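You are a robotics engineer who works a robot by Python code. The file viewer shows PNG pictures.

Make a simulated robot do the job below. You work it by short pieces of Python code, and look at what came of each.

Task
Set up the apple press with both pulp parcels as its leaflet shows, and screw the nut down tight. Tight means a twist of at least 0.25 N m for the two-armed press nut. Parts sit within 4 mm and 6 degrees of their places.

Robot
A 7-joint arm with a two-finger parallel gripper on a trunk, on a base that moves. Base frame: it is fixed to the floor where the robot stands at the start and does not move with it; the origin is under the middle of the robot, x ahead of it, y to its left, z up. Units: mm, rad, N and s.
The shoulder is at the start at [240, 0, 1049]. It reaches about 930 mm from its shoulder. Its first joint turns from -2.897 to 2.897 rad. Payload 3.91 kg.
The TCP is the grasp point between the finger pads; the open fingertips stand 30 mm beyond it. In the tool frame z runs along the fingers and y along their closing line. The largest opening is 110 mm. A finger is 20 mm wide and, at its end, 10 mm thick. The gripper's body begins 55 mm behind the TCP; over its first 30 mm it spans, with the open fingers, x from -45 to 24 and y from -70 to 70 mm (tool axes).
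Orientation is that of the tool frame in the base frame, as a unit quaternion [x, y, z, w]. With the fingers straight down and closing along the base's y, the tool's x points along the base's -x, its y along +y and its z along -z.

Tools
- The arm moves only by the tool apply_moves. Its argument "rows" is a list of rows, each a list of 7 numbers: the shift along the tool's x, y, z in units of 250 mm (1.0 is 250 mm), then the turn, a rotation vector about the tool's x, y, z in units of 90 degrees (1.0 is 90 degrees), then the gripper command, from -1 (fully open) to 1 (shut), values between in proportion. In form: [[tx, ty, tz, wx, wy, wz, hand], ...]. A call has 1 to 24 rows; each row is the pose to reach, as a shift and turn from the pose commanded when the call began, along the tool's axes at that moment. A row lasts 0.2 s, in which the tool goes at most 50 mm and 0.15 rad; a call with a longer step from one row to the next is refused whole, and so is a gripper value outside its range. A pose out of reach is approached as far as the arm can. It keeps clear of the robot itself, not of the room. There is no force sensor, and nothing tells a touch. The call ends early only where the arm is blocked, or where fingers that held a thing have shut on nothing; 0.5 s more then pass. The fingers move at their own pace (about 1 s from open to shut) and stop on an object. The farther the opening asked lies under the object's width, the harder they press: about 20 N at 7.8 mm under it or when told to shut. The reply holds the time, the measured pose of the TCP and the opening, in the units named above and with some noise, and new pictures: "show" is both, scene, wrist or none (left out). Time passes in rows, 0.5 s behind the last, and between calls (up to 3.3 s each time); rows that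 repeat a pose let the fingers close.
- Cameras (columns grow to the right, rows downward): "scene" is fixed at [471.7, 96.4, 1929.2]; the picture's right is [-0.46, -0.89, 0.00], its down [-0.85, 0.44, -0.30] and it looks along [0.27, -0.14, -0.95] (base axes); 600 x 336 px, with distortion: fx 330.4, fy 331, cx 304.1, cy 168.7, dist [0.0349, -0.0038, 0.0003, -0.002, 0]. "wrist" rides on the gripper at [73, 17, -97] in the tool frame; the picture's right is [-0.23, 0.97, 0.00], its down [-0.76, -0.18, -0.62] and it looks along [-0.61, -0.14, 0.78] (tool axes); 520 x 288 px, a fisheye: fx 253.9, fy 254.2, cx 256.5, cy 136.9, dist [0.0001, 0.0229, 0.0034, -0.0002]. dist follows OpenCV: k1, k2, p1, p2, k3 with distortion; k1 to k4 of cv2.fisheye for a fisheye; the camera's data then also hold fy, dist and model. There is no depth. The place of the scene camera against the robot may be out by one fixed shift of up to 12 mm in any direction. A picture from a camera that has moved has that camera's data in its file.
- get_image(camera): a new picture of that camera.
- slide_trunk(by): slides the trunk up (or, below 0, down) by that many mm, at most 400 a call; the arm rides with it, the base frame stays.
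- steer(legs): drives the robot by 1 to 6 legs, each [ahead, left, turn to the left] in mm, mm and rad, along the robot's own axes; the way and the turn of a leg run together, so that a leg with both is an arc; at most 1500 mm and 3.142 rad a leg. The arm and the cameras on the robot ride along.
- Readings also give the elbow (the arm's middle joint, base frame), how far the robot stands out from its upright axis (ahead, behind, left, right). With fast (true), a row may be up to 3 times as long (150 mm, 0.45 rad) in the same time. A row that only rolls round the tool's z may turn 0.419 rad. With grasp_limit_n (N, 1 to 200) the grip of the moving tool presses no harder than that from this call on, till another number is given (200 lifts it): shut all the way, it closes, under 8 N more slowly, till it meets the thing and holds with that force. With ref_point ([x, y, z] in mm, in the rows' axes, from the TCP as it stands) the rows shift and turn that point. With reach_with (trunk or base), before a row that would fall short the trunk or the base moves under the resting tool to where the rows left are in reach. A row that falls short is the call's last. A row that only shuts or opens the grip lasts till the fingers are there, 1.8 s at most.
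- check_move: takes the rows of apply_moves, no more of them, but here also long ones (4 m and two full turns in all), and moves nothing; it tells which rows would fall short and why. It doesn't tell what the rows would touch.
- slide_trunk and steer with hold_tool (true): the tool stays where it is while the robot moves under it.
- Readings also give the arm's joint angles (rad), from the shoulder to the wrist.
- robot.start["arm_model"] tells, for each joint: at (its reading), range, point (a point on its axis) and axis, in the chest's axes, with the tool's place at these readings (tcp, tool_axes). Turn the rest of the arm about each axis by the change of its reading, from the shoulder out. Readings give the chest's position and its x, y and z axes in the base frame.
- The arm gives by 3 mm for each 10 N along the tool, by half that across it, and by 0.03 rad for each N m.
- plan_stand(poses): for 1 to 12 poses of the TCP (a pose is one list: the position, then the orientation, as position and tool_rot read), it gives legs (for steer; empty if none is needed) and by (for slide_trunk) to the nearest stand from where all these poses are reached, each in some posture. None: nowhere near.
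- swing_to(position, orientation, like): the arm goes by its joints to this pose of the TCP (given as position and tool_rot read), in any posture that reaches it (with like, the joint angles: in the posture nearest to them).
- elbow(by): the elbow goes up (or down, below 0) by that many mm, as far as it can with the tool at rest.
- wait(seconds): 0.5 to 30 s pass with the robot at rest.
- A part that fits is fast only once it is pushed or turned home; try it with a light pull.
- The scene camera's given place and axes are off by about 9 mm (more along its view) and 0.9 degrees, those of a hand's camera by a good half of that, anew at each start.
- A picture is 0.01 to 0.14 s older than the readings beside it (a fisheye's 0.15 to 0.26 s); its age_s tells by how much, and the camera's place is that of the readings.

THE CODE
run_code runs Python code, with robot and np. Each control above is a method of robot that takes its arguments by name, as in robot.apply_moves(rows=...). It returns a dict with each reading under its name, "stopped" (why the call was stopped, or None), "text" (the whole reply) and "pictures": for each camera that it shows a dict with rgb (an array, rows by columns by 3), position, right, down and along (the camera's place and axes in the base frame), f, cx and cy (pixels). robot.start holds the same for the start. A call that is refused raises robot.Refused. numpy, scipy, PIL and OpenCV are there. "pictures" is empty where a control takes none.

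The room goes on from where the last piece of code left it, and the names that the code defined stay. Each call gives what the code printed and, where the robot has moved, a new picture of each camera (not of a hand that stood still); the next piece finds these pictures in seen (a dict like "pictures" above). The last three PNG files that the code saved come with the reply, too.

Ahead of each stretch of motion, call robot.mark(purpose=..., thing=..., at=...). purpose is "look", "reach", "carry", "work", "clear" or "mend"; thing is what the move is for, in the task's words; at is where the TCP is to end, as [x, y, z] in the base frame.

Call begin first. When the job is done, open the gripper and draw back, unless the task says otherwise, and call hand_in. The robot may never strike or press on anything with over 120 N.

Request:
begin()

```text
The code runs in /workdir/runs/start0.
clock: 0.0
position: [407.9, 256.0, 1177.9]
tool_rot: [0.001, 1.0, 0.0, 0.0]
gripper_width: 110.0
joint angles: [0.141, 1.962, -0.819, 1.984, -0.843, 2.011, -0.972]
elbow: [564.7, -21.4, 1207.2]
trunk travel left (down, up): [-564.0, 119.0]
robot x, y, heading: [3.0, -2.2, 0.004]
stands out: [641.0, 340.0, 340.0, 340.0]
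chest position: [140.7, 0.3, 1047.7]
chest axes: [[1.0, 0.0, 0.0], [0.0, 1.0, 0.0], [0.0, 0.0, 1.0]]
at 0 s; pictures: scene, wrist
```

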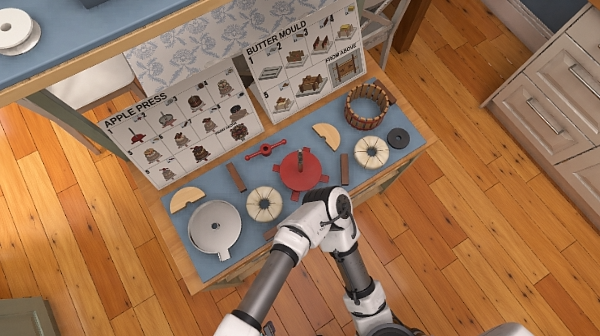

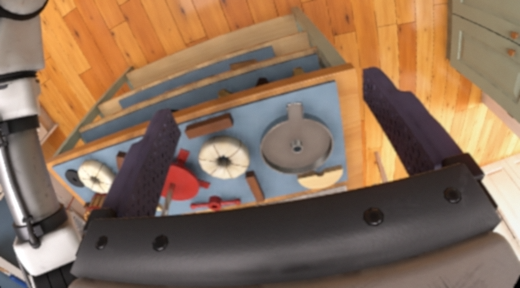

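```python
from PIL import Image
import cv2
print(robot.start.keys())
print(robot.start['text'])
print(robot.start['arm_model'])
for k,v in robot.start['pictures'].items():
    print(k,{a:b for a,b in v.items() if a!='rgb'})
im=robot.start['pictures']['scene']['rgb']
def crop(im,x0,y0,x1,y1,s,name):
    c=cv2.resize(im[y0:y1,x0:x1],None,fx=s,fy=s,interpolation=cv2.INTER_CUBIC)
    Image.fromarray(c).save(name)
crop(im,90,50,280,200,6,'a.png')
crop(im,150,70,440,300,4,'b.png')
```

```text
dict_keys(['stopped', 'text', 'clock', 'position', 'tool_rot', 'gripper_width', 'joint angles', 'elbow', 'trunk travel left (down, up)', 'robot x, y, heading', 'stands out', 'chest position', 'chest axes', 'pictures', 'arm_model'])
clock: 0.0
position: [407.9, 256.0, 1177.9]
tool_rot: [0.001, 1.0, 0.0, 0.0]
gripper_width: 110.0
joint angles: [0.141, 1.962, -0.819, 1.984, -0.843, 2.011, -0.972]
elbow: [564.7, -21.4, 1207.2]
trunk travel left (down, up): [-564.0, 119.0]
robot x, y, heading: [3.0, -2.2, 0.004]
stands out: [641.0, 340.0, 340.0, 340.0]
chest position: [140.7, 0.3, 1047.7]
chest axes: [[1.0, 0.0, 0.0], [0.0, 1.0, 0.0], [0.0, 0.0, 1.0]]
{'at': [0.14102, 1.96158, -0.81856, 1.98461, -0.84212, 2.00992, -0.97232], 'range': [[-2.86234, 2.86234], [-1.15192, 2.16421], [-2.56563, 2.56563], [0.03491, 2.56563], [-2.86234, 2.86234], [-2.00713, 2.00713], [-3.00197, 3.00197]], 'point': [[100.0, 0.0, 100.0], [100.0, 0.0, 0.0], [198.9, -14.0, 41.1], [424.1, -20.0, 159.4], [392.7, 72.7, 229.7], [267.8, 255.7, 333.8], [267.8, 255.8, 263.8]], 'axis': [[0.0, 0.0, -1.0], [-0.1405, -0.9901, 0.0], [0.9154, -0.1299, 0.3809], [-0.3713, -0.6374, 0.6751], [-0.5101, 0.7476, 0.4253], [-0.8261, -0.5635, -0.0002], [0.0001, 0.0002, -1.0]], 'slides': [False, False, False, False, False, False, False], 'tcp': [267.9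, 255.8, 128.8], 'tool_axes': [[-1.0, -0.0002, -0.0001], [-0.0002, 1.0, 0.0002], [0.0001, 0.0002, -1.0]]}
scene {'position': array([ 471.7,   96.4, 1929.2]), 'right': array([-0.4582, -0.8889,  0.    ]), 'down': array([-0.8477,  0.4369, -0.3009]), 'along': array([ 0.2675, -0.1379, -0.9537]), 'f': 330.4, 'cx': 304.1, 'cy': 168.7, 'fy': 331.0, 'dist': array([ 0.0349, -0.0038,  0.0003, -0.002 ,  0.    ]), 'model': 'radial', 'age_s': 0.059}
wrist {'position': array([ 335.4,  273.2, 1274.9]), 'right': array([ 0.2269,  0.9739, -0.0012]), 'down': array([ 0.7617, -0.1768,  0.6234]), 'along': array([ 0.6069, -0.1424, -0.7819]), 'f': 253.9, 'cx': 256.5, 'cy': 136.9, 'fy': 254.2, 'dist': array([ 0.0001,  0.0229,  0.0034, -0.0002]), 'model': 'fisheye', 'age_s': 0.194}
at 0 s; pictures: a.png, b.png
```

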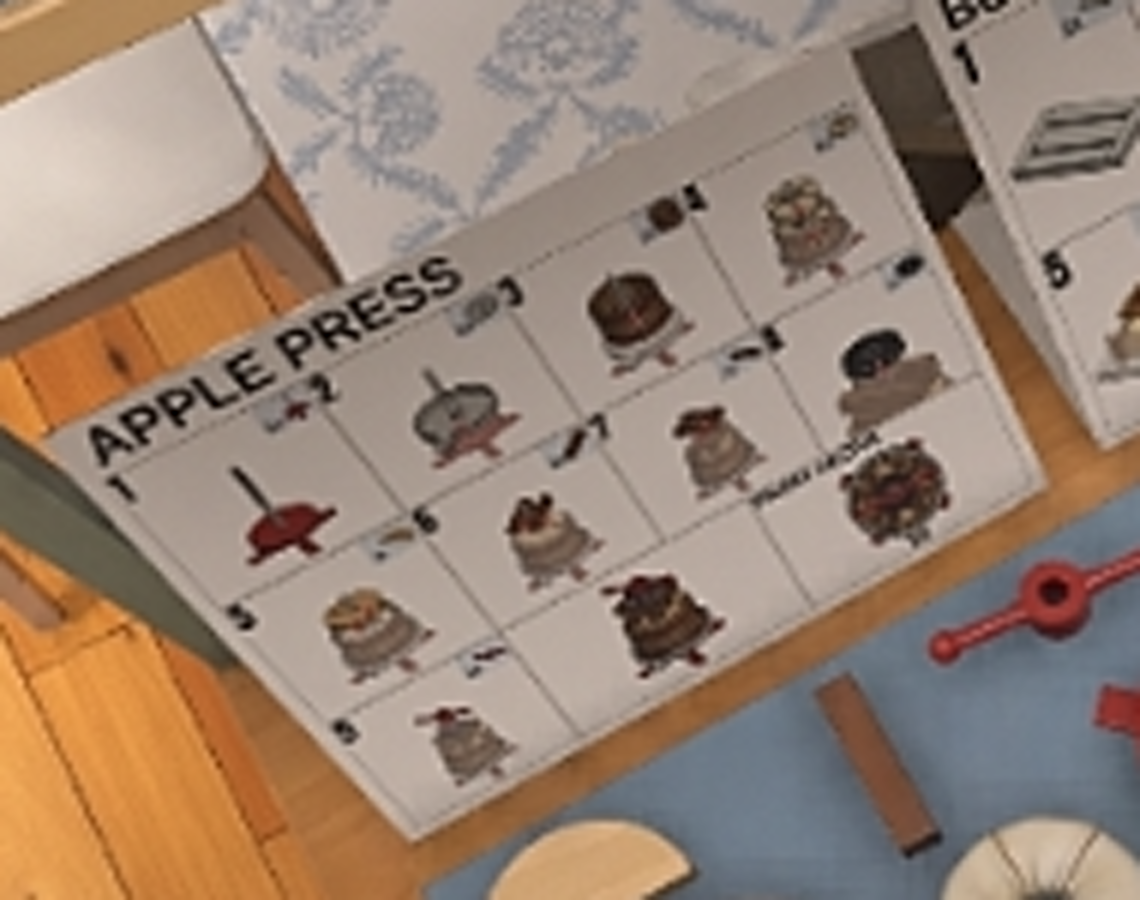

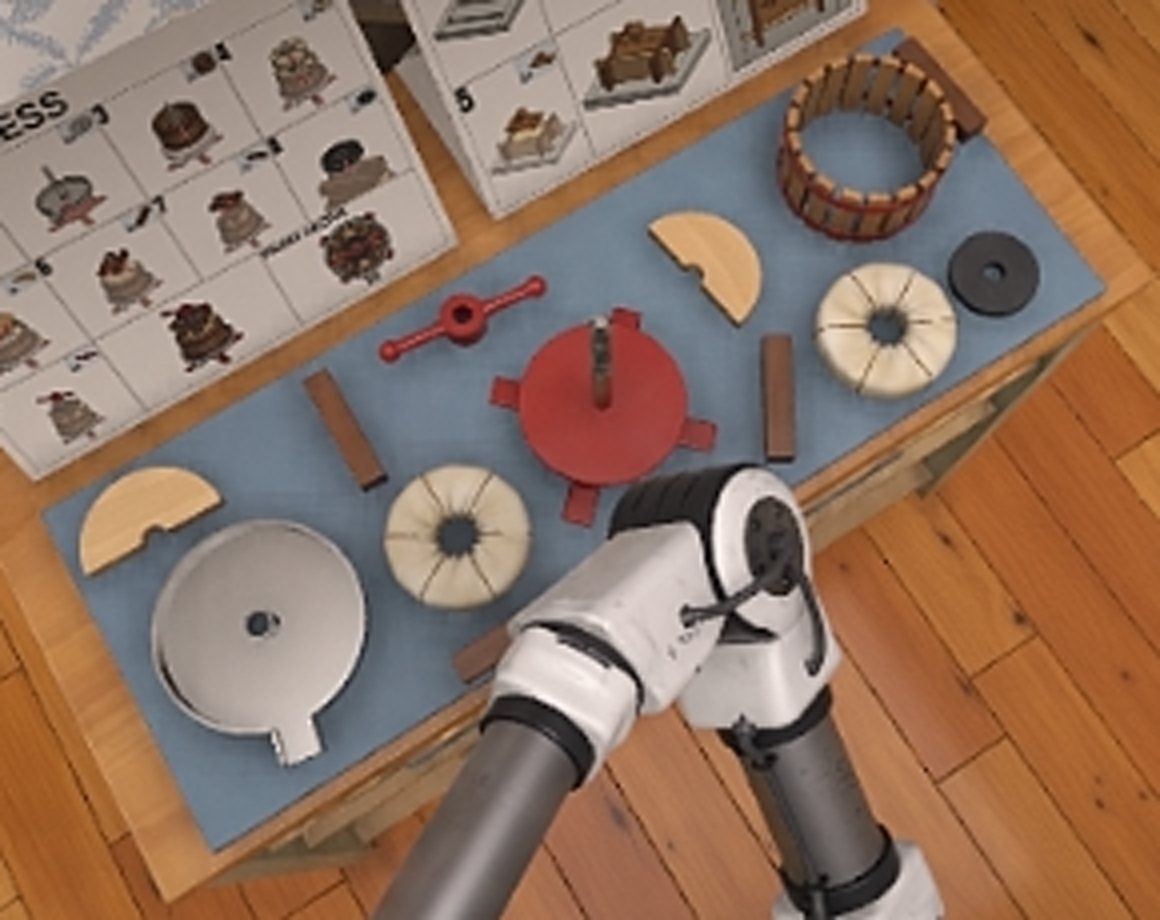

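```python
from scipy.spatial.transform import Rotation as Rot
def avg(cam,n=8):
    ims=[];p=None
    for i in range(n):
        r=robot.get_image(camera=cam); p=r['pictures'][cam]; ims.append(p['rgb'].astype(np.float32))
    q=dict(p); q['rgbf']=np.mean(ims,0); q['rgb']=np.clip(q['rgbf']+.5,0,255).astype(np.uint8); q['all']=ims; q['r']={k:v for k,v in r.items() if k!='pictures'}
    return q
S0=avg('scene',12); W0=avg('wrist',8)
print(S0['r']['text'])
print(np.std(S0['all'],0).mean(), np.std(W0['all'],0).mean())
for a in S0['all'][1:6]:
    print(cv2.phaseCorrelate(S0['all'][0].mean(2),a.mean(2)))
def crop(im,x0,y0,x1,y1,s,name):
    c=cv2.resize(im[y0:y1,x0:x1],None,fx=s,fy=s,interpolation=cv2.INTER_LANCZOS4)
    Image.fromarray(np.clip(c,0,255).astype(np.uint8)).save(name)
crop(S0['rgbf'],90,50,280,200,7,'a.png')
crop(W0['rgbf'],40,40,380,240,4,'b.png')
```

```text
taken
0.72084916 4.685013
((-5.4863828836460016e-05, 0.000998585180639111), 0.998570352713267)
((-0.0019060843486045087, 0.0006335294391703883), 0.997585683910935)
((0.003096079760041448, 0.0020969253559144363), 0.9969783109205741)
((0.0003982858623885477, 0.001950073815464748), 0.9977972726733596)
((0.0013426154501416931, 0.0017090259414942466), 0.9981198826189395)
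at 0 s; pictures: a.png, b.png
```

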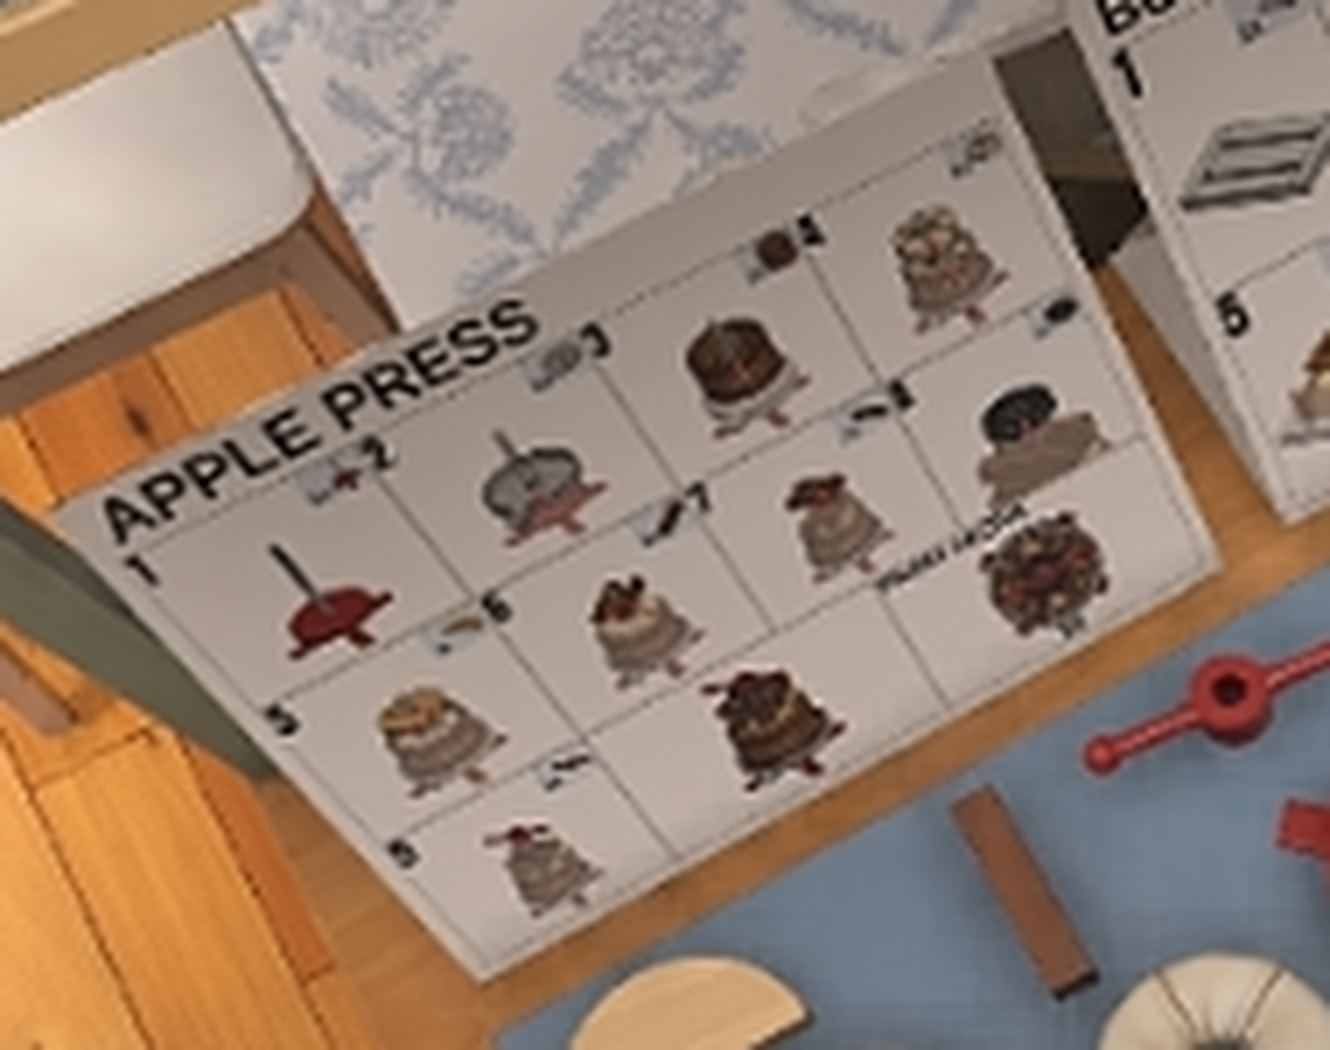

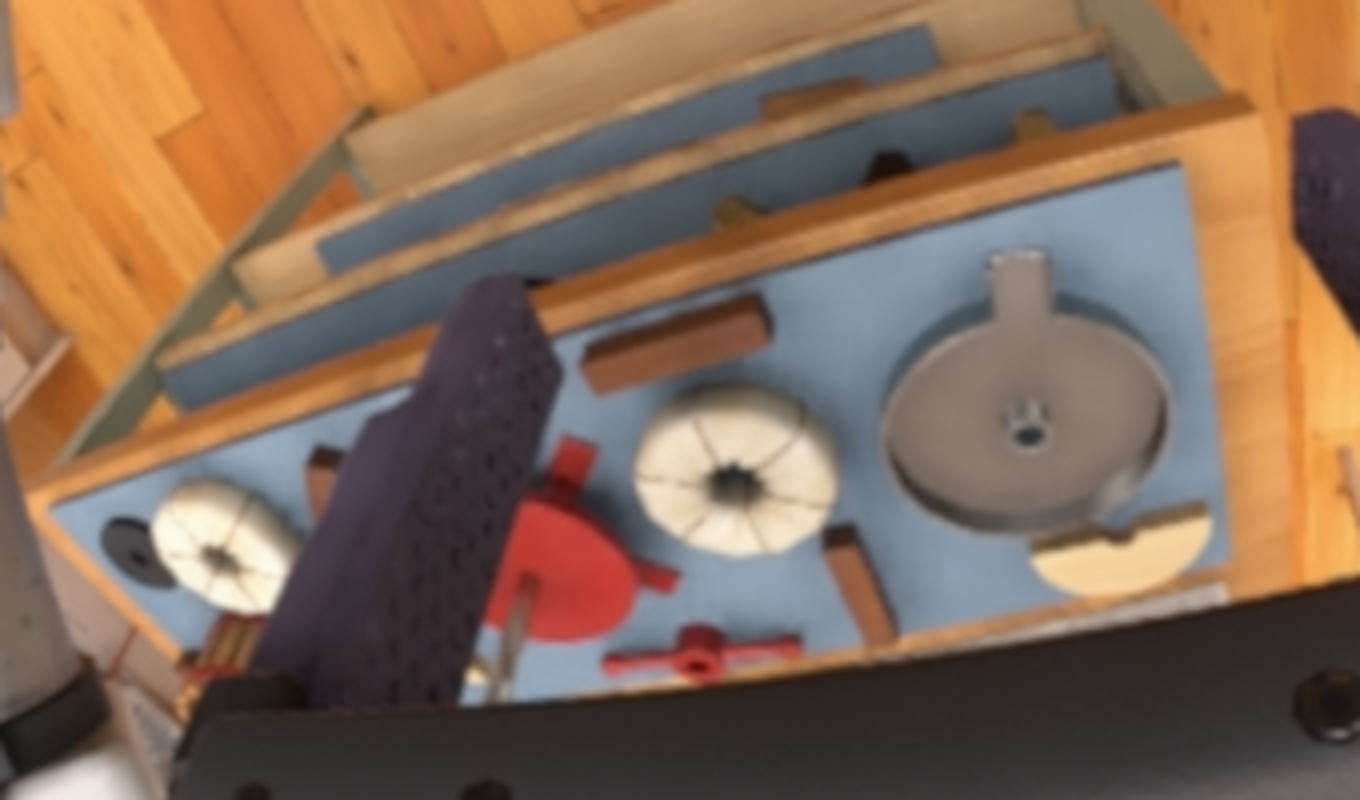

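```python
def camR(c):
    R=np.array([c['right'],c['down'],c['along']],float).T
    u,s,vt=np.linalg.svd(R); return u@vt
def K(c): return np.array([[c['f'],0,c['cx']],[0,c['fy'],c['cy']],[0,0,1.]])
def proj(c,P):
    P=np.asarray(P,float); sh=P.shape[:-1]
    q=(P.reshape(-1,3)-c['position'])@camR(c)
    d=c['dist']
    if c['model']=='fisheye':
        r=np.hypot(q[:,0],q[:,1])+1e-12; th=np.arctan2(r,q[:,2])
        td=th*(1+d[0]*th**2+d[1]*th**4+d[2]*th**6+d[3]*th**8)
        x=td*q[:,0]/r;y=td*q[:,1]/r
    else:
        a=q[:,0]/q[:,2];b=q[:,1]/q[:,2];r2=a*a+b*b
        k=1+d[0]*r2+d[1]*r2**2+d[4]*r2**3
        x=a*k+2*d[2]*a*b+d[3]*(r2+2*a*a); y=b*k+d[2]*(r2+2*b*b)+2*d[3]*a*b
    return np.stack([c['f']*x+c['cx'],c['fy']*y+c['cy']],-1).reshape(sh+(2,))
def ray(c,uv):
    uv=np.asarray(uv,float); sh=uv.shape[:-1]; u=uv.reshape(-1,2); d=c['dist']
    if c['model']=='fisheye':
        x=(u[:,0]-c['cx'])/c['f'];y=(u[:,1]-c['cy'])/c['fy'];td=np.hypot(x,y)+1e-12;th=td.copy()
        for i in range(15):
            f=th*(1+d[0]*th**2+d[1]*th**4+d[2]*th**6+d[3]*th**8)-td
            th-=f/(1+3*d[0]*th**2+5*d[1]*th**4+7*d[2]*th**6+9*d[3]*th**8)
        v=np.stack([np.sin(th)*x/td,np.sin(th)*y/td,np.cos(th)],-1)
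    else:
        n=cv2.undistortPoints(u.reshape(-1,1,2),K(c),np.array(d,float)).reshape(-1,2)
        v=np.c_[n,np.ones(len(n))]; v/=np.linalg.norm(v,axis=1)[:,None]
    return (v@camR(c).T).reshape(sh+(3,))
def onz(c,uv,z):
    v=ray(c,uv); t=(z-c['position'][2])/v[...,2]; return c['position']+v*t[...,None]
def tri(obs):
    A=np.zeros((3,3));b=np.zeros(3)
    for c,uv in obs:
        v=ray(c,uv);M=np.eye(3)-np.outer(v,v);A+=M;b+=M@c['position']
    P=np.linalg.solve(A,b)
    return P,[np.round(proj(c,P)-uv,1) for c,uv in obs]
np.set_printoptions(precision=2,suppress=True,linewidth=150)
def cs(x,y,x0=150,y0=70,s=4): return np.array([(x+.5)/s-.5+x0,(y+.5)/s-.5+y0])
def cw(x,y): return cs(x,y,40,40,4)
pairs={'matFL':((217,852),(1181,164)),'matBL':((42,512),(1231,566)),'matFR':((1105,290),(52,507)),'trayhole':((259,625),(1028,435)),'parc1':((457,538),(733,485)),'nut':((463,315),(701,661)),'nutL':((389,351),(792,646)),'nutR':((536,286),(612,665)),'rodbase':((602,402),(529,582)),'parc2':((886,326),(219,558)),'tableFL':((173,900),(1255,115))}
for k,(a,b) in pairs.items(): print(k,*tri([(S0,cs(*a)),(W0,cw(*b))]))
```

```text
matFL [595.18 388.81 798.42] [array([ 1.6, -0.7]), array([2.4, 0.1])]
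matBL [919.42 414.62 808.13] [array([ 1.9, -0.7]), array([2.1, 0.1])]
matFR [ 666.84 -505.88  813.47] [array([1.4, 0.9]), array([1.4, 1. ])]
trayhole [737.65 282.91 831.21] [array([ 2.3, -0.4]), array([3. , 0.5])]
parc1 [722.25 108.65 849.65] [array([2.2, 0.2]), array([2.9, 1.1])]
nut [905.45  19.68 832.59] [array([1.9, 0.2]), array([2.1, 0.7])]
nutL [906.22  90.69 828.42] [array([2.2, 0.1]), array([2.5, 0.7])]
nutR [899.8  -50.34 832.51] [array([2.1, 0.4]), array([2.3, 0.9])]
rodbase [768.23 -48.83 861.17] [array([2. , 0.5]), array([2.4, 1.1])]
parc2 [ 716.76 -299.98  852.78] [array([2.2, 1.1]), array([2.3, 1.4])]
tableFL [579.93 436.76 783.91] [array([ 1.7, -0.9]), array([ 2.5, -0.2])]
at 0 s; pictures: none, as the robot has not moved
```

```python
def cl(x,y): return cs(x,y,90,50,7)
src=np.float32([cl(52,505),cl(992,58),cl(1222,565),cl(484,981)])
dst=np.float32([[0,0],[1500,0],[1500,1050],[0,1050]])
H=cv2.getPerspectiveTransform(src,dst)
o=cv2.warpPerspective(S0['rgbf'],H,(1500,1050),flags=cv2.INTER_LANCZOS4)
Image.fromarray(np.clip(o*1.3,0,255).astype(np.uint8)).save('a.png')
print(onz(S0,src[2:],803))
def top(c,z,x0,x1,y0,y1,s,name=None,grid=50,gain=1):
    # picture: up=+x, right=-y
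    xs=np.arange(x1,x0,-1/s);ys=np.arange(y1,y0,-1/s)
    X,Y=np.meshgrid(xs,ys,indexing='ij')
    uv=proj(c,np.stack([X,Y,np.full_like(X,z)],-1)).astype(np.float32)
    o=cv2.remap(c.get('rgbf',c['rgb']),uv[...,0],uv[...,1],cv2.INTER_CUBIC)
    o=np.clip(o*gain,0,255).astype(np.uint8).copy()
    if grid:
        ov=o.copy()
        for x in np.arange(np.ceil(x0/grid)*grid,x1,grid):
            r=int(round((x1-x)*s));cv2.line(ov,(0,r),(o.shape[1],r),(0,255,0),1);cv2.putText(o,str(int(x)),(0,r-2),0,.4,(0,0,0),1);cv2.putText(ov,str(int(x)),(0,r-2),0,.4,(0,0,0),1)
        for y in np.arange(np.ceil(y0/grid)*grid,y1,grid):
            r=int(round((y1-y)*s));cv2.line(ov,(r,0),(r,o.shape[0]),(0,255,0),1);cv2.putText(o,str(int(y)),(r+2,10),0,.4,(0,0,0),1);cv2.putText(ov,str(int(y)),(r+2,10),0,.4,(0,0,0),1)
        o=cv2.addWeighted(o,.75,ov,.25,0)
    if name: Image.fromarray(o).save(name)
    return o
top(S0,815,550,1000,-550,450,1.6,'b.png');
```

```text
[[987.77  -3.16 803.  ]
 [950.97 417.3  803.  ]]
at 0 s; pictures: a.png, b.png
```

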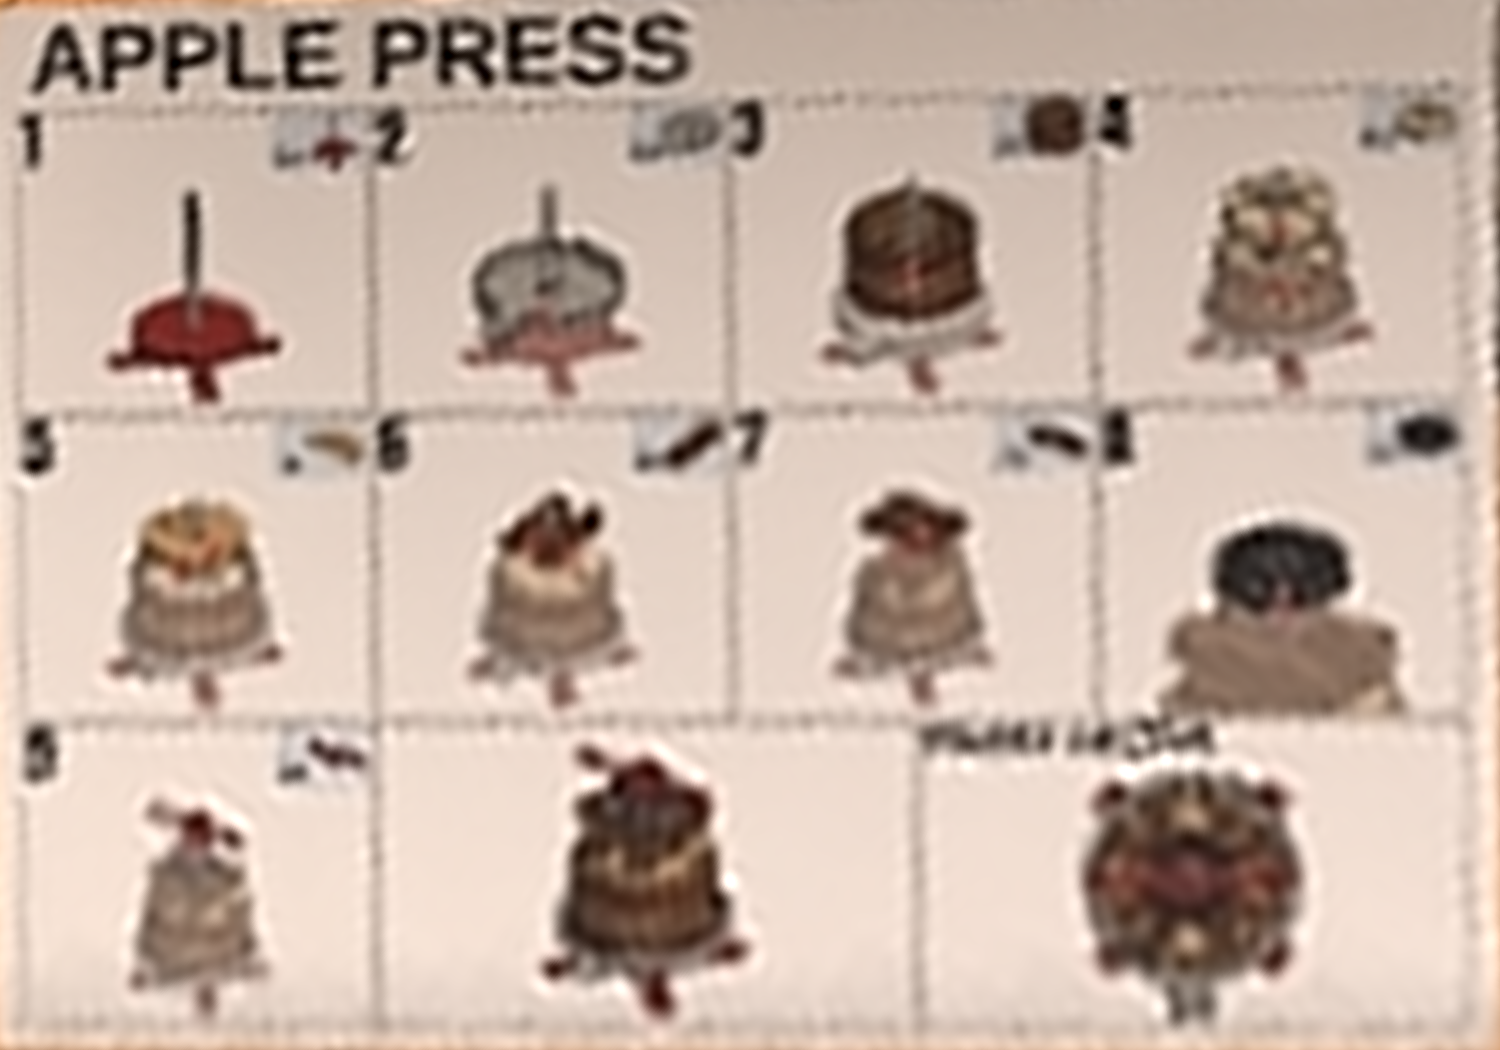

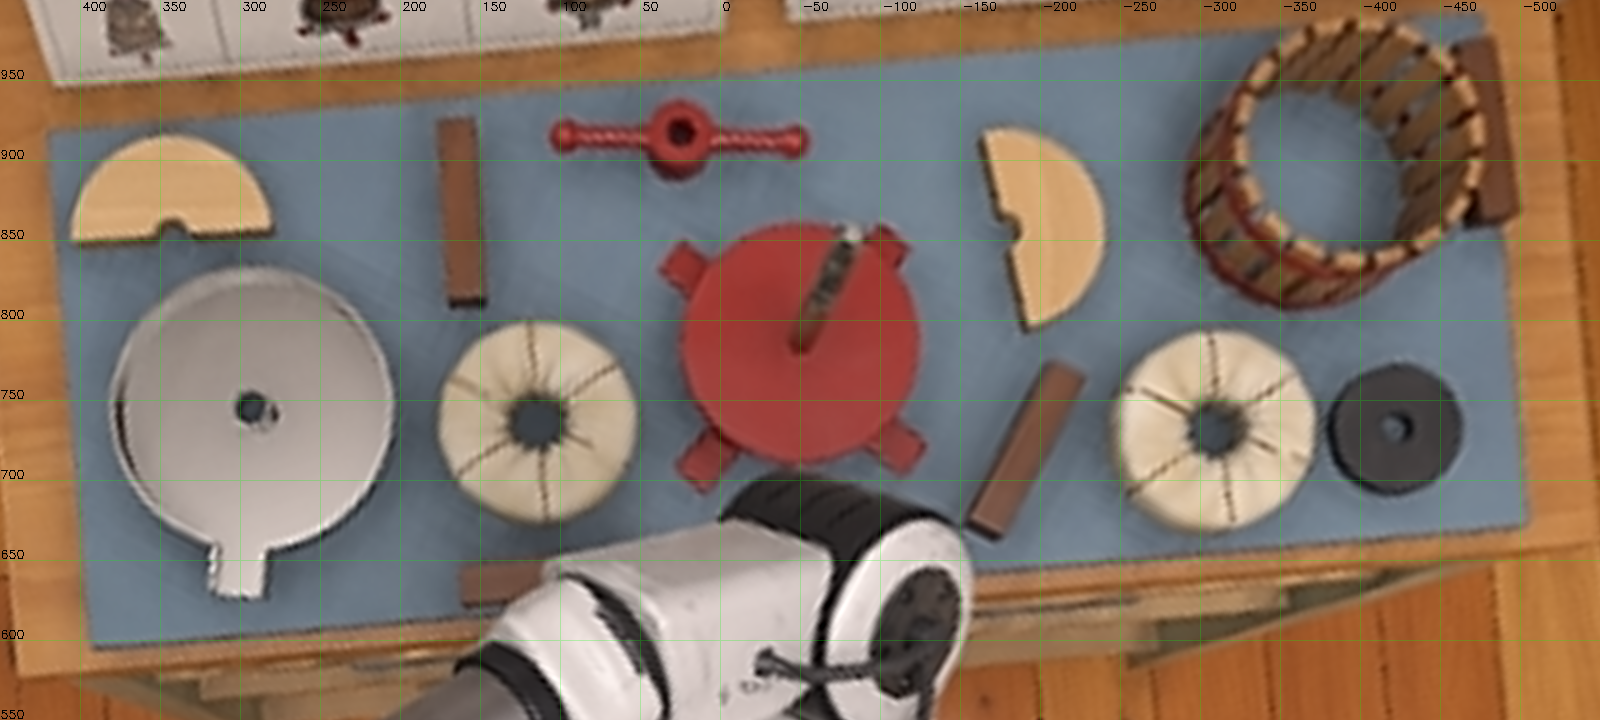

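```python
AM=robot.start['arm_model']
def fk(q,chest=np.array([140.3,0,1048.7])):
    T=np.eye(4);pts=[]
    for i in range(7):
        p=np.array(AM['point'][i]);a=np.array(AM['axis'][i]);a=a/np.linalg.norm(a)
        pts.append(T[:3,:3]@p+T[:3,3]+chest)
        R=Rot.from_rotvec(a*(q[i]-AM['at'][i])).as_matrix()
        M=np.eye(4);M[:3,:3]=R;M[:3,3]=p-R@p;T=T@M
    return T[:3,:3]@np.array(AM['tcp'])+T[:3,3]+chest, T[:3,:3]@np.array(AM['tool_axes']).T, np.array(pts)
print(fk(np.zeros(7)))
st=robot.start
Rt=Rot.from_quat(st['tool_rot']).as_matrix();pt=np.array(st['position'])
w=st['pictures']['wrist']
print('cam in tool',Rt.T@(w['position']-pt)); print(np.round(Rt.T@camR(w),4).tolist())
print({k:v for k,v in W0.items() if k in('position','right','down','along')},W0['r'])
def show(c,name,polys=(),s=3,box=None,gain=1,gamma=1):
    im=c.get('rgbf',c['rgb']).astype(np.float32)
    x0,y0,x1,y1=box or (0,0,im.shape[1],im.shape[0])
    o=cv2.resize(im[y0:y1,x0:x1],None,fx=s,fy=s,interpolation=cv2.INTER_CUBIC)
    o=(255*np.clip(o*gain/255,0,1)**gamma).astype(np.uint8).copy()
    cols=[(0,255,0),(0,255,255),(255,0,255),(255,255,0),(0,80,255)]
    for i,P in enumerate(polys):
        uv=(proj(c,np.asarray(P,float))-[x0,y0]+.5)*s-.5
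        if uv.ndim==1 or len(uv)==1: cv2.circle(o,tuple(np.round(uv.ravel()*16).astype(int)),40,cols[i%5],1,cv2.LINE_AA,4)
        else: cv2.polylines(o,[np.round(uv*16).astype(np.int32)],False,cols[i%5],1,cv2.LINE_AA,4)
    if name: Image.fromarray(o).save(name)
    return o
def dens(P,n=12):
    P=np.asarray(P,float);return np.concatenate([np.linspace(P[i],P[i+1],n) for i in range(len(P)-1)])
T2=lambda P:pt+dens(P)@Rt.T
pol=[T2([[10,s*55,-55],[10,s*55,30],[-10,s*55,30],[-10,s*55,-55]]) for s in(1,-1)]+[T2([[10,s*55,30],[10,s*65,30],[10,s*65,-55]]) for s in(1,-1)]+[T2([[24,-70,-85],[24,-70,-55],[24,70,-55],[24,70,-85]])]
show(W0,'a.png',pol,gamma=.7);
```

```text
(array([240.23,  -0.03, 123.67]), array([[-1., -0.,  0.],
       [-0.,  1.,  0.],
       [-0.,  0., -1.]]), array([[ 240.3 ,    0.  , 1148.7 ],
       [ 240.3 ,    0.  , 1048.7 ],
       [ 240.25,    0.03,  940.69],
       [ 275.51,   -0.02,  688.69],
       [ 240.21,   -0.05,  573.47],
       [ 240.21,   -0.07,  328.67],
       [ 240.14,   -0.02,  258.67]]))
cam in tool [ 72.53  17.05 -97.  ]
[[-0.225, -0.762, -0.6072], [0.9744, -0.1752, -0.1412], [0.0012, -0.6234, 0.7819]]
{'position': array([ 335.4,  273.2, 1274.9]), 'right': array([ 0.23,  0.97, -0.  ]), 'down': array([ 0.76, -0.18,  0.62]), 'along': array([ 0.61, -0.14, -0.78])} {'stopped': None, 'text': 'taken', 'taken': ''}
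at 0 s; pictures: a.png
```

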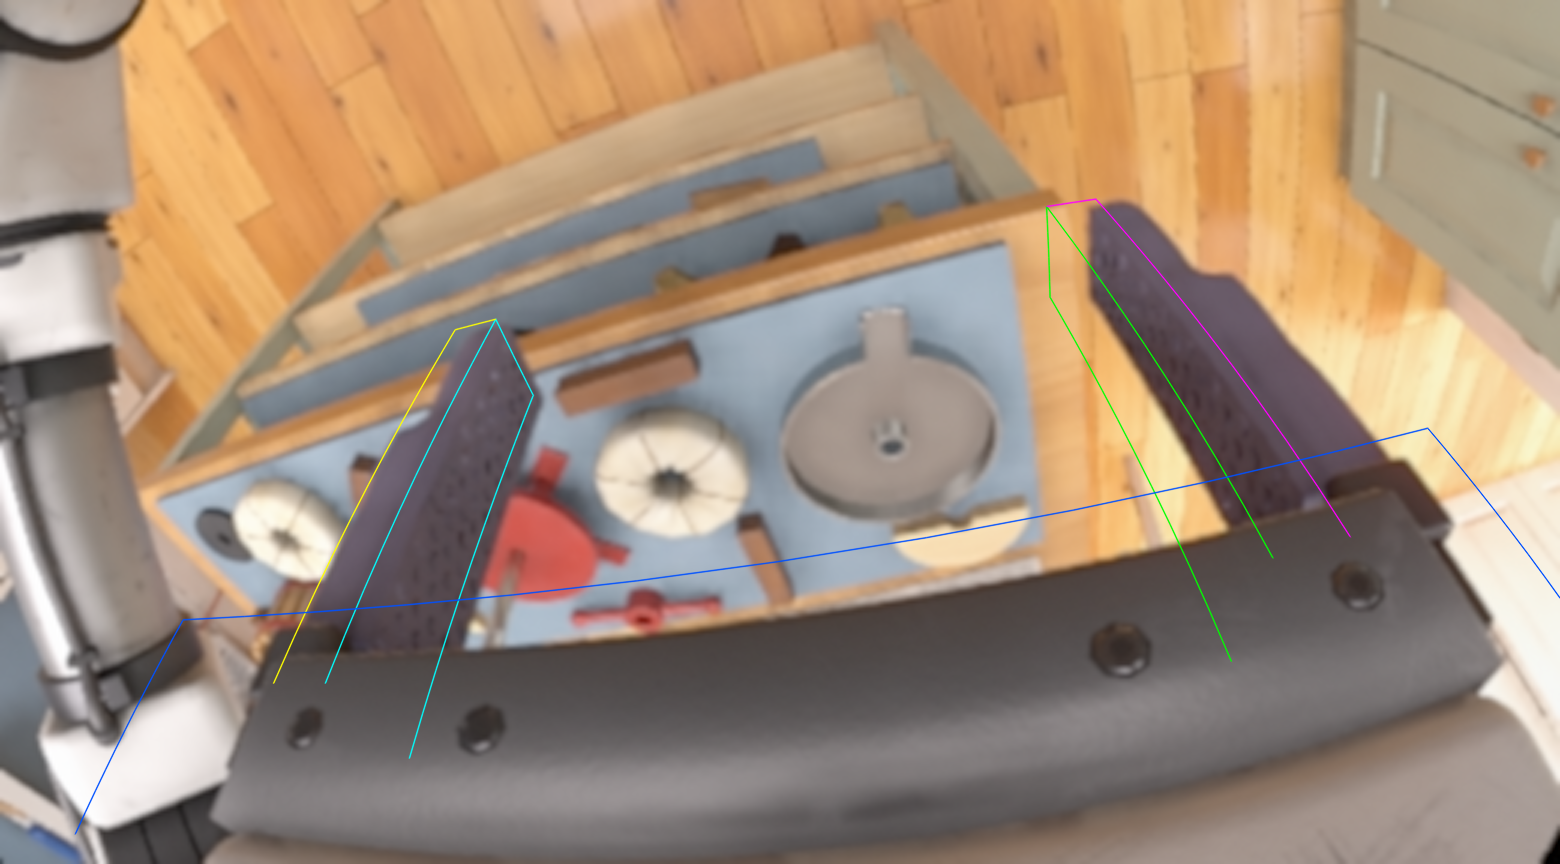

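```python
LOG=[]
def rec(r):
    global last
    last={k:v for k,v in r.items() if k!='pictures'}; LOG.append(last); return r
robot.mark(purpose='reach',thing='apple press parts',at=[568,206,1278])
r=rec(robot.slide_trunk(by=100)); print(r['text'])
W1=avg('wrist',8); W1['rd']=last
r=rec(robot.steer(legs=[[160,-50,0]])); print(r['text'])
W2=avg('wrist',8); W2['rd']=last; S2=avg('scene',4)
for c in (W1,W2):
    Rt=Rot.from_quat(c['rd']['tool_rot']).as_matrix();print(Rt.T@(c['position']-c['rd']['position']),np.round(Rt.T@camR(c),4).tolist())
print(S2['position'])
show(W2,'a.png');
```

```text
clock: 1.8
position: [408.9, 256.2, 1276.5]
tool_rot: [0.001, 1.0, 0.0, 0.0]
gripper_width: 110.0
joint angles: [0.141, 1.962, -0.819, 1.984, -0.841, 2.011, -0.972]
elbow: [563.3, -20.8, 1306.5]
trunk travel left (down, up): [-664.0, 19.0]
robot x, y, heading: [3.0, -2.2, 0.004]
stands out: [641.0, 340.0, 340.0, 340.0]
chest position: [140.1, -0.7, 1146.9]
chest axes: [[1.0, 0.0, -0.0002], [0.0, 1.0, 0.0], [0.0002, 0.0, 1.0]]
clock: 3.7
position: [564.7, 206.9, 1277.0]
tool_rot: [0.0, 1.0, 0.0, 0.0]
gripper_width: 110.0
joint angles: [0.141, 1.962, -0.817, 1.983, -0.841, 2.011, -0.974]
elbow: [724.9, -66.4, 1310.0]
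trunk travel left (down, up): [-663.0, 20.0]
robot x, y, heading: [160.0, -49.4, 0.003]
stands out: [640.0, 340.0, 340.0, 340.0]
chest position: [298.1, -49.2, 1148.7]
chest axes: [[1.0, 0.0009, 0.0004], [-0.0009, 1.0, 0.0], [-0.0004, 0.0, 1.0]]
[ 72.73  16.75 -96.1 ] [[-0.2268, -0.7613, -0.6075], [0.9739, -0.1773, -0.1414], [-0.0001, -0.6237, 0.7816]]
[ 70.5  16.2 -97.6] [[-0.2268, -0.7622, -0.6063], [0.9739, -0.1774, -0.1414], [0.0002, -0.6226, 0.7825]]
[ 471.7   96.4 1929.2]
at 4 s; pictures: scene, wrist, a.png
```

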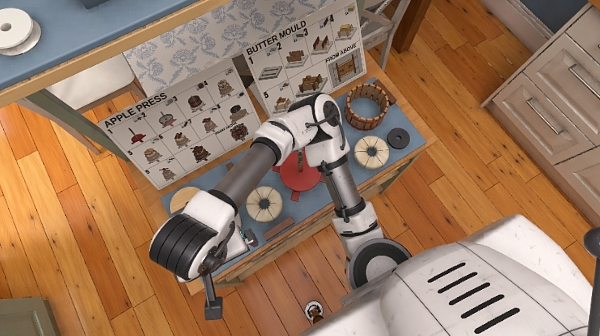

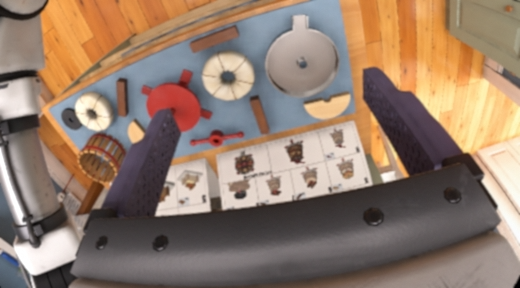

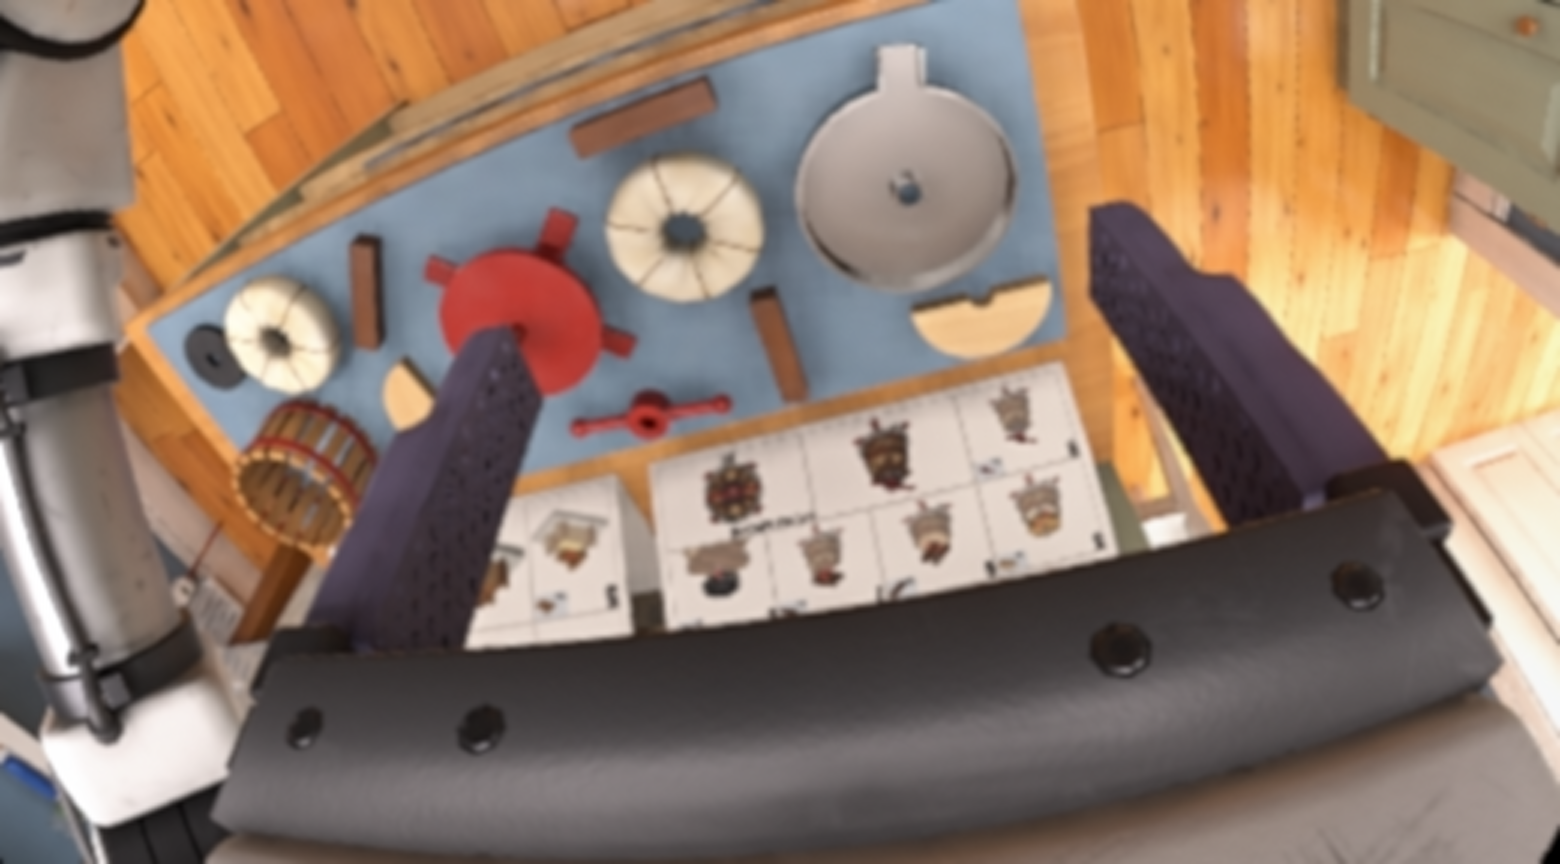

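```python
from scipy.spatial.transform import Slerp
from scipy.optimize import least_squares
RCT=camR(dict(right=[-0.2268,0.9739,0],down=[-0.7616,-0.1774,-0.6233],along=[-0.607,-0.1414,0.782])); PCT=np.array([73.04,17.01,-97.])
def toolpose(c):
    R=camR(c)@RCT.T; return c['position']-R@PCT,R
R0=np.diag([-1.,1,-1])
def ori(yaw,pitch=0,roll=0):
    # yaw about base z; pitch>0: fingers point away from the camera side; roll about tool x
    return Rot.from_euler('z',yaw,degrees=True).as_matrix()@R0@Rot.from_euler('y',-pitch,degrees=True).as_matrix()@Rot.from_euler('x',roll,degrees=True).as_matrix()
def ypr(R):
    a=Rot.from_matrix(R@R0).as_euler('ZYX',degrees=True); return np.array([a[0],-a[1],-a[2]])
print(ori(0,25)[:,2],ypr(ori(10,25,5)))
for c in (W0,W1,W2):
    p,R=toolpose(c);print(p,ypr(R))
for i in range(3): print(toolpose(robot.get_image(camera='wrist')['pictures']['wrist'])[0])
CMD=[toolpose(W2)[0],ori(ypr(toolpose(W2)[1])[0]),110.]
# leaflet plane
BL=onz(S0,src[3],803);BR=onz(S0,src[2],803);ex=(BR-BL)/np.linalg.norm(BR-BL);nb=np.cross([0,0,1],ex)
f=lambda x:np.r_[proj(S0,BL+nb*x[0]+[0,0,x[1]])-src[0],proj(S0,BR+nb*x[0]+[0,0,x[1]])-src[1]]
s=least_squares(f,[100,250]);print(s.x,s.fun);up=nb*s.x[0]+[0,0,s.x[1]]
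def simcam(p,R):
    c=dict(W2);Rc=R@RCT;c['position']=p+R@PCT;c['right'],c['down'],c['along']=Rc.T;return c
grid=[dens([BL+up*t,BR+up*t]) for t in(0,.31,.61,.9,1)]+[dens([BL+(BR-BL)*t,BL+(BR-BL)*t+up]) for t in(0,.25,.5,.75,1)]
Rl=ori(18,30);cp=np.array([835,190,1040.]);pl=cp-Rl@PCT;print(pl)
show(simcam(pl,Rl),'a.png',grid,s=2);
crop(S2['rgbf'],150,170,400,336,5,'b.png')
```

```text
[ 0.42  0.   -0.91] [10. 25.  5.]
[ 408.42  256.07 1177.91] [-0.01 -0.01  0.07]
[ 409.26  255.95 1275.64] [-0.11  0.03  0.  ]
[ 567.15  206.09 1277.53] [-0.   -0.05 -0.  ]
[ 567.15  206.09 1277.53]
[ 567.15  206.09 1277.53]
[ 567.15  206.09 1277.53]
[153.32 255.84] [ 0.25  1.95 -2.15 -0.96]
[946.54 208.36 992.52]
at 4 s; pictures: a.png, b.png
```

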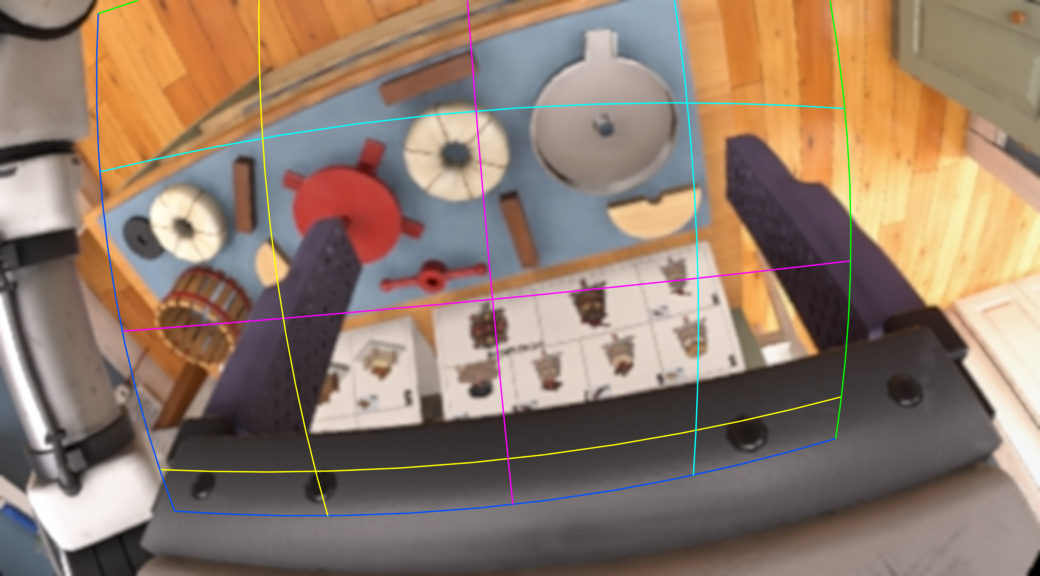

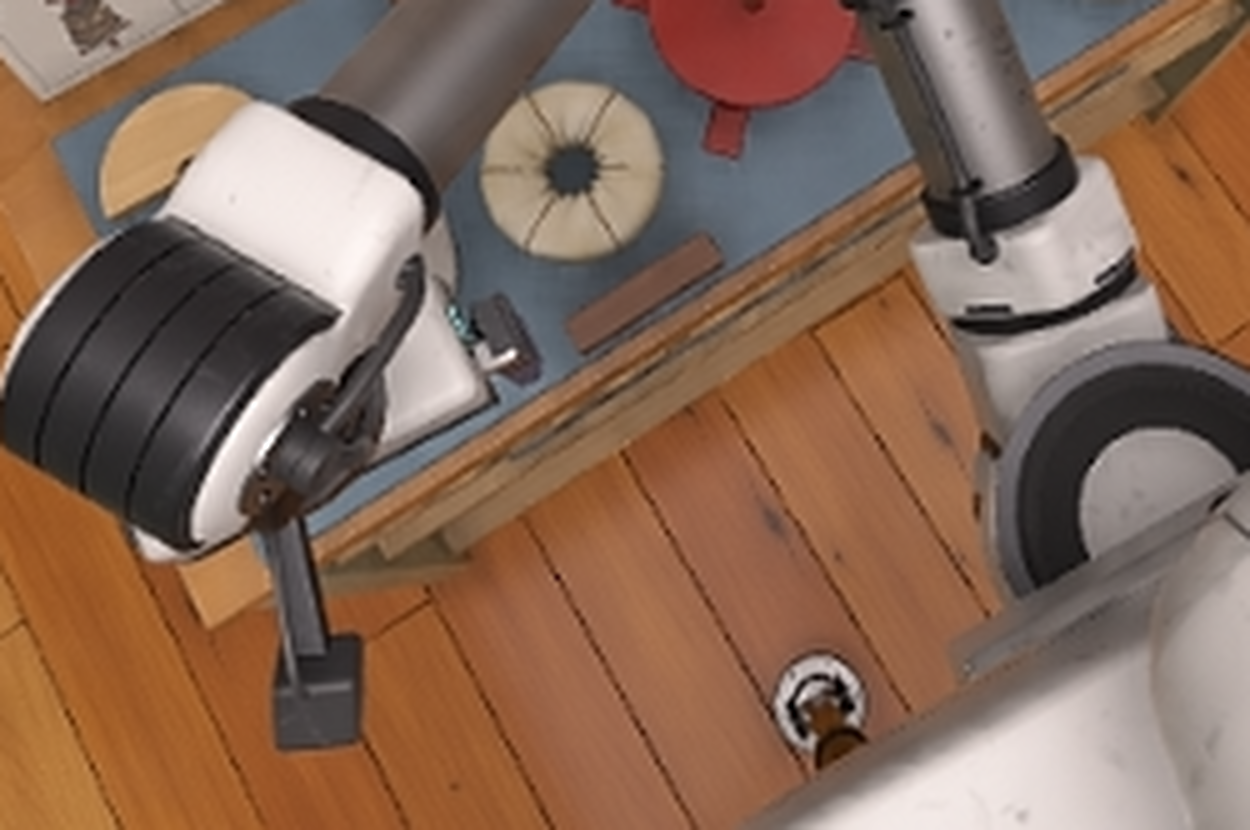

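```python
def g2h(w): return float(np.clip(1-2*w/110,-1,1))
def mkpath(wps,v=42,w=0.135,blend=25,start=None,wz=None):
    """wps: (p,R,grip[,speed mm/row]); returns evenly timed poses with rounded corners"""
    s0=start or CMD
    P=[np.array(s0[0],float)];Rs=[s0[1]];G=[s0[2]];T=[0.]
    for wp in wps:
        p=P[-1] if wp[0] is None else np.array(wp[0],float);R=Rs[-1] if wp[1] is None else wp[1];g=G[-1] if wp[2] is None else wp[2];vv=wp[3] if len(wp)>3 else v
        a=Rot.from_matrix(Rs[-1].T@R).magnitude()
        T.append(T[-1]+max(np.linalg.norm(p-P[-1])/vv,a/w,1e-3));P.append(p);Rs.append(R);G.append(g)
    T=np.array(T);P=np.array(P);n=int(np.ceil(T[-1]-1e-6));ts=np.linspace(0,T[-1],n+1)[1:]
    sl=Slerp(T,Rot.from_matrix(np.array(Rs)))
    V=np.diff(P,axis=0)/np.diff(T)[:,None];out=[]
    for t in ts:
        p=np.array([np.interp(t,T,P[:,k]) for k in range(3)])
        for i in range(1,len(T)-1):
            sp=max(np.linalg.norm(V[i-1]),np.linalg.norm(V[i]),1e-6)
            h=min(blend/sp,(T[i]-T[i-1])/2,(T[i+1]-T[i])/2)
            if h>0 and abs(t-T[i])<h: p=p+(V[i]-V[i-1])*(h-abs(t-T[i]))**2/(4*h)
        out.append((p,sl(min(t,T[-1])).as_matrix(),float(np.interp(t,T,G))))
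    return out
def torows(path,s0=None):
    s0=s0 or CMD
    return [[*map(float,s0[1].T@(p-s0[0])/250),*map(float,Rot.from_matrix(s0[1].T@R).as_rotvec()/(np.pi/2)),g2h(g)] for p,R,g in path]
def where():
    return toolpose(robot.get_image(camera='wrist')['pictures']['wrist'])
def status():
    p,R=where()
    print('t',last['clock'],'tcp',p,'ypr',ypr(R),'err',p-CMD[0],np.degrees(Rot.from_matrix(R@CMD[1].T).as_rotvec()),'w',last['gripper_width'],'\n q',last['joint angles'],'elbow',last['elbow'],'chestz',last['chest position'][2])
def run(path,quiet=False,**kw):
    global CMD
    nch=int(np.ceil(len(path)/24));ok=True
    for idx in np.array_split(np.arange(len(path)),nch):
        ch=[path[i] for i in idx]
        r=rec(robot.apply_moves(rows=torows(ch),**kw))
        CMD=list(ch[-1])
        extra=[l for l in r['text'].split('\n') if l.split(':')[0] not in robot.start]
        if extra: print(extra)
        if r['stopped']: print('STOPPED',r['stopped']);ok=False;break
    if not quiet or not ok: status()
    return ok
def go(wps,v=42,w=0.135,blend=25,**kw): return run(mkpath(wps,v,w,blend),**kw)
def chk(wps):
    print(robot.check_move(rows=torows([(np.array(w[0],float),w[1],CMD[2]) for w in wps]))['text'])
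def grip(wd,**kw): return run([(CMD[0],CMD[1],wd)],**kw)
def mark(pu,th,at): robot.mark(purpose=pu,thing=th,at=[float(round(a,1)) for a in at])
WS={0:W0,1:W1,2:W2};SS={0:S0,2:S2}
def snap(n=10):
    k=max(WS)+1;WS[k]=avg('wrist',n);WS[k]['rd']=last;del WS[k]['all'];SS[k]=avg('scene',2);del SS[k]['all'];print('view',k);return WS[k],SS[k]
Rl=ori(18,27);pl=np.array([835,190,1020.])-Rl@PCT
chk([(pl,Rl)])
mark('look','leaflet',pl)
go([(pl,Rl,110)])
W,S=snap(16)
def leaf(c,name,u0=0,u1=1,v0=0,v1=1,wd=1500):
    ht=int(wd*(v1-v0)*297/(u1-u0)/420)
    U,V=np.meshgrid(np.linspace(u0,u1,wd),np.linspace(v1,v0,ht))
    uv=proj(c,BL+U[...,None]*(BR-BL)+V[...,None]*up).astype(np.float32)
    im=c['rgbf'];im=im+1.2*(im-cv2.GaussianBlur(im,(0,0),1.2))
    Image.fromarray((255*np.clip(cv2.remap(im,uv[...,0],uv[...,1],cv2.INTER_LANCZOS4)/255,0,1)**.8).astype(np.uint8)).save(name)
leaf(W,'a.png')
```

```text
every row is in reach
["joints allow a turn about the tool's z of: [5.76, -1.047]"]
t 6.7 tcp [943.26 203.8  965.81] ypr [18.04 27.04  0.01] err [-0.77 -3.74 -0.93] [-0.   -0.04  0.03] w 110.0 
 q [0.433, 1.58, -1.581, 1.782, -1.977, 1.325, -2.053] elbow [741.7, -168.0, 1154.1] chestz 1149.3
view 3
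at 7 s; pictures: scene, wrist, a.png
```

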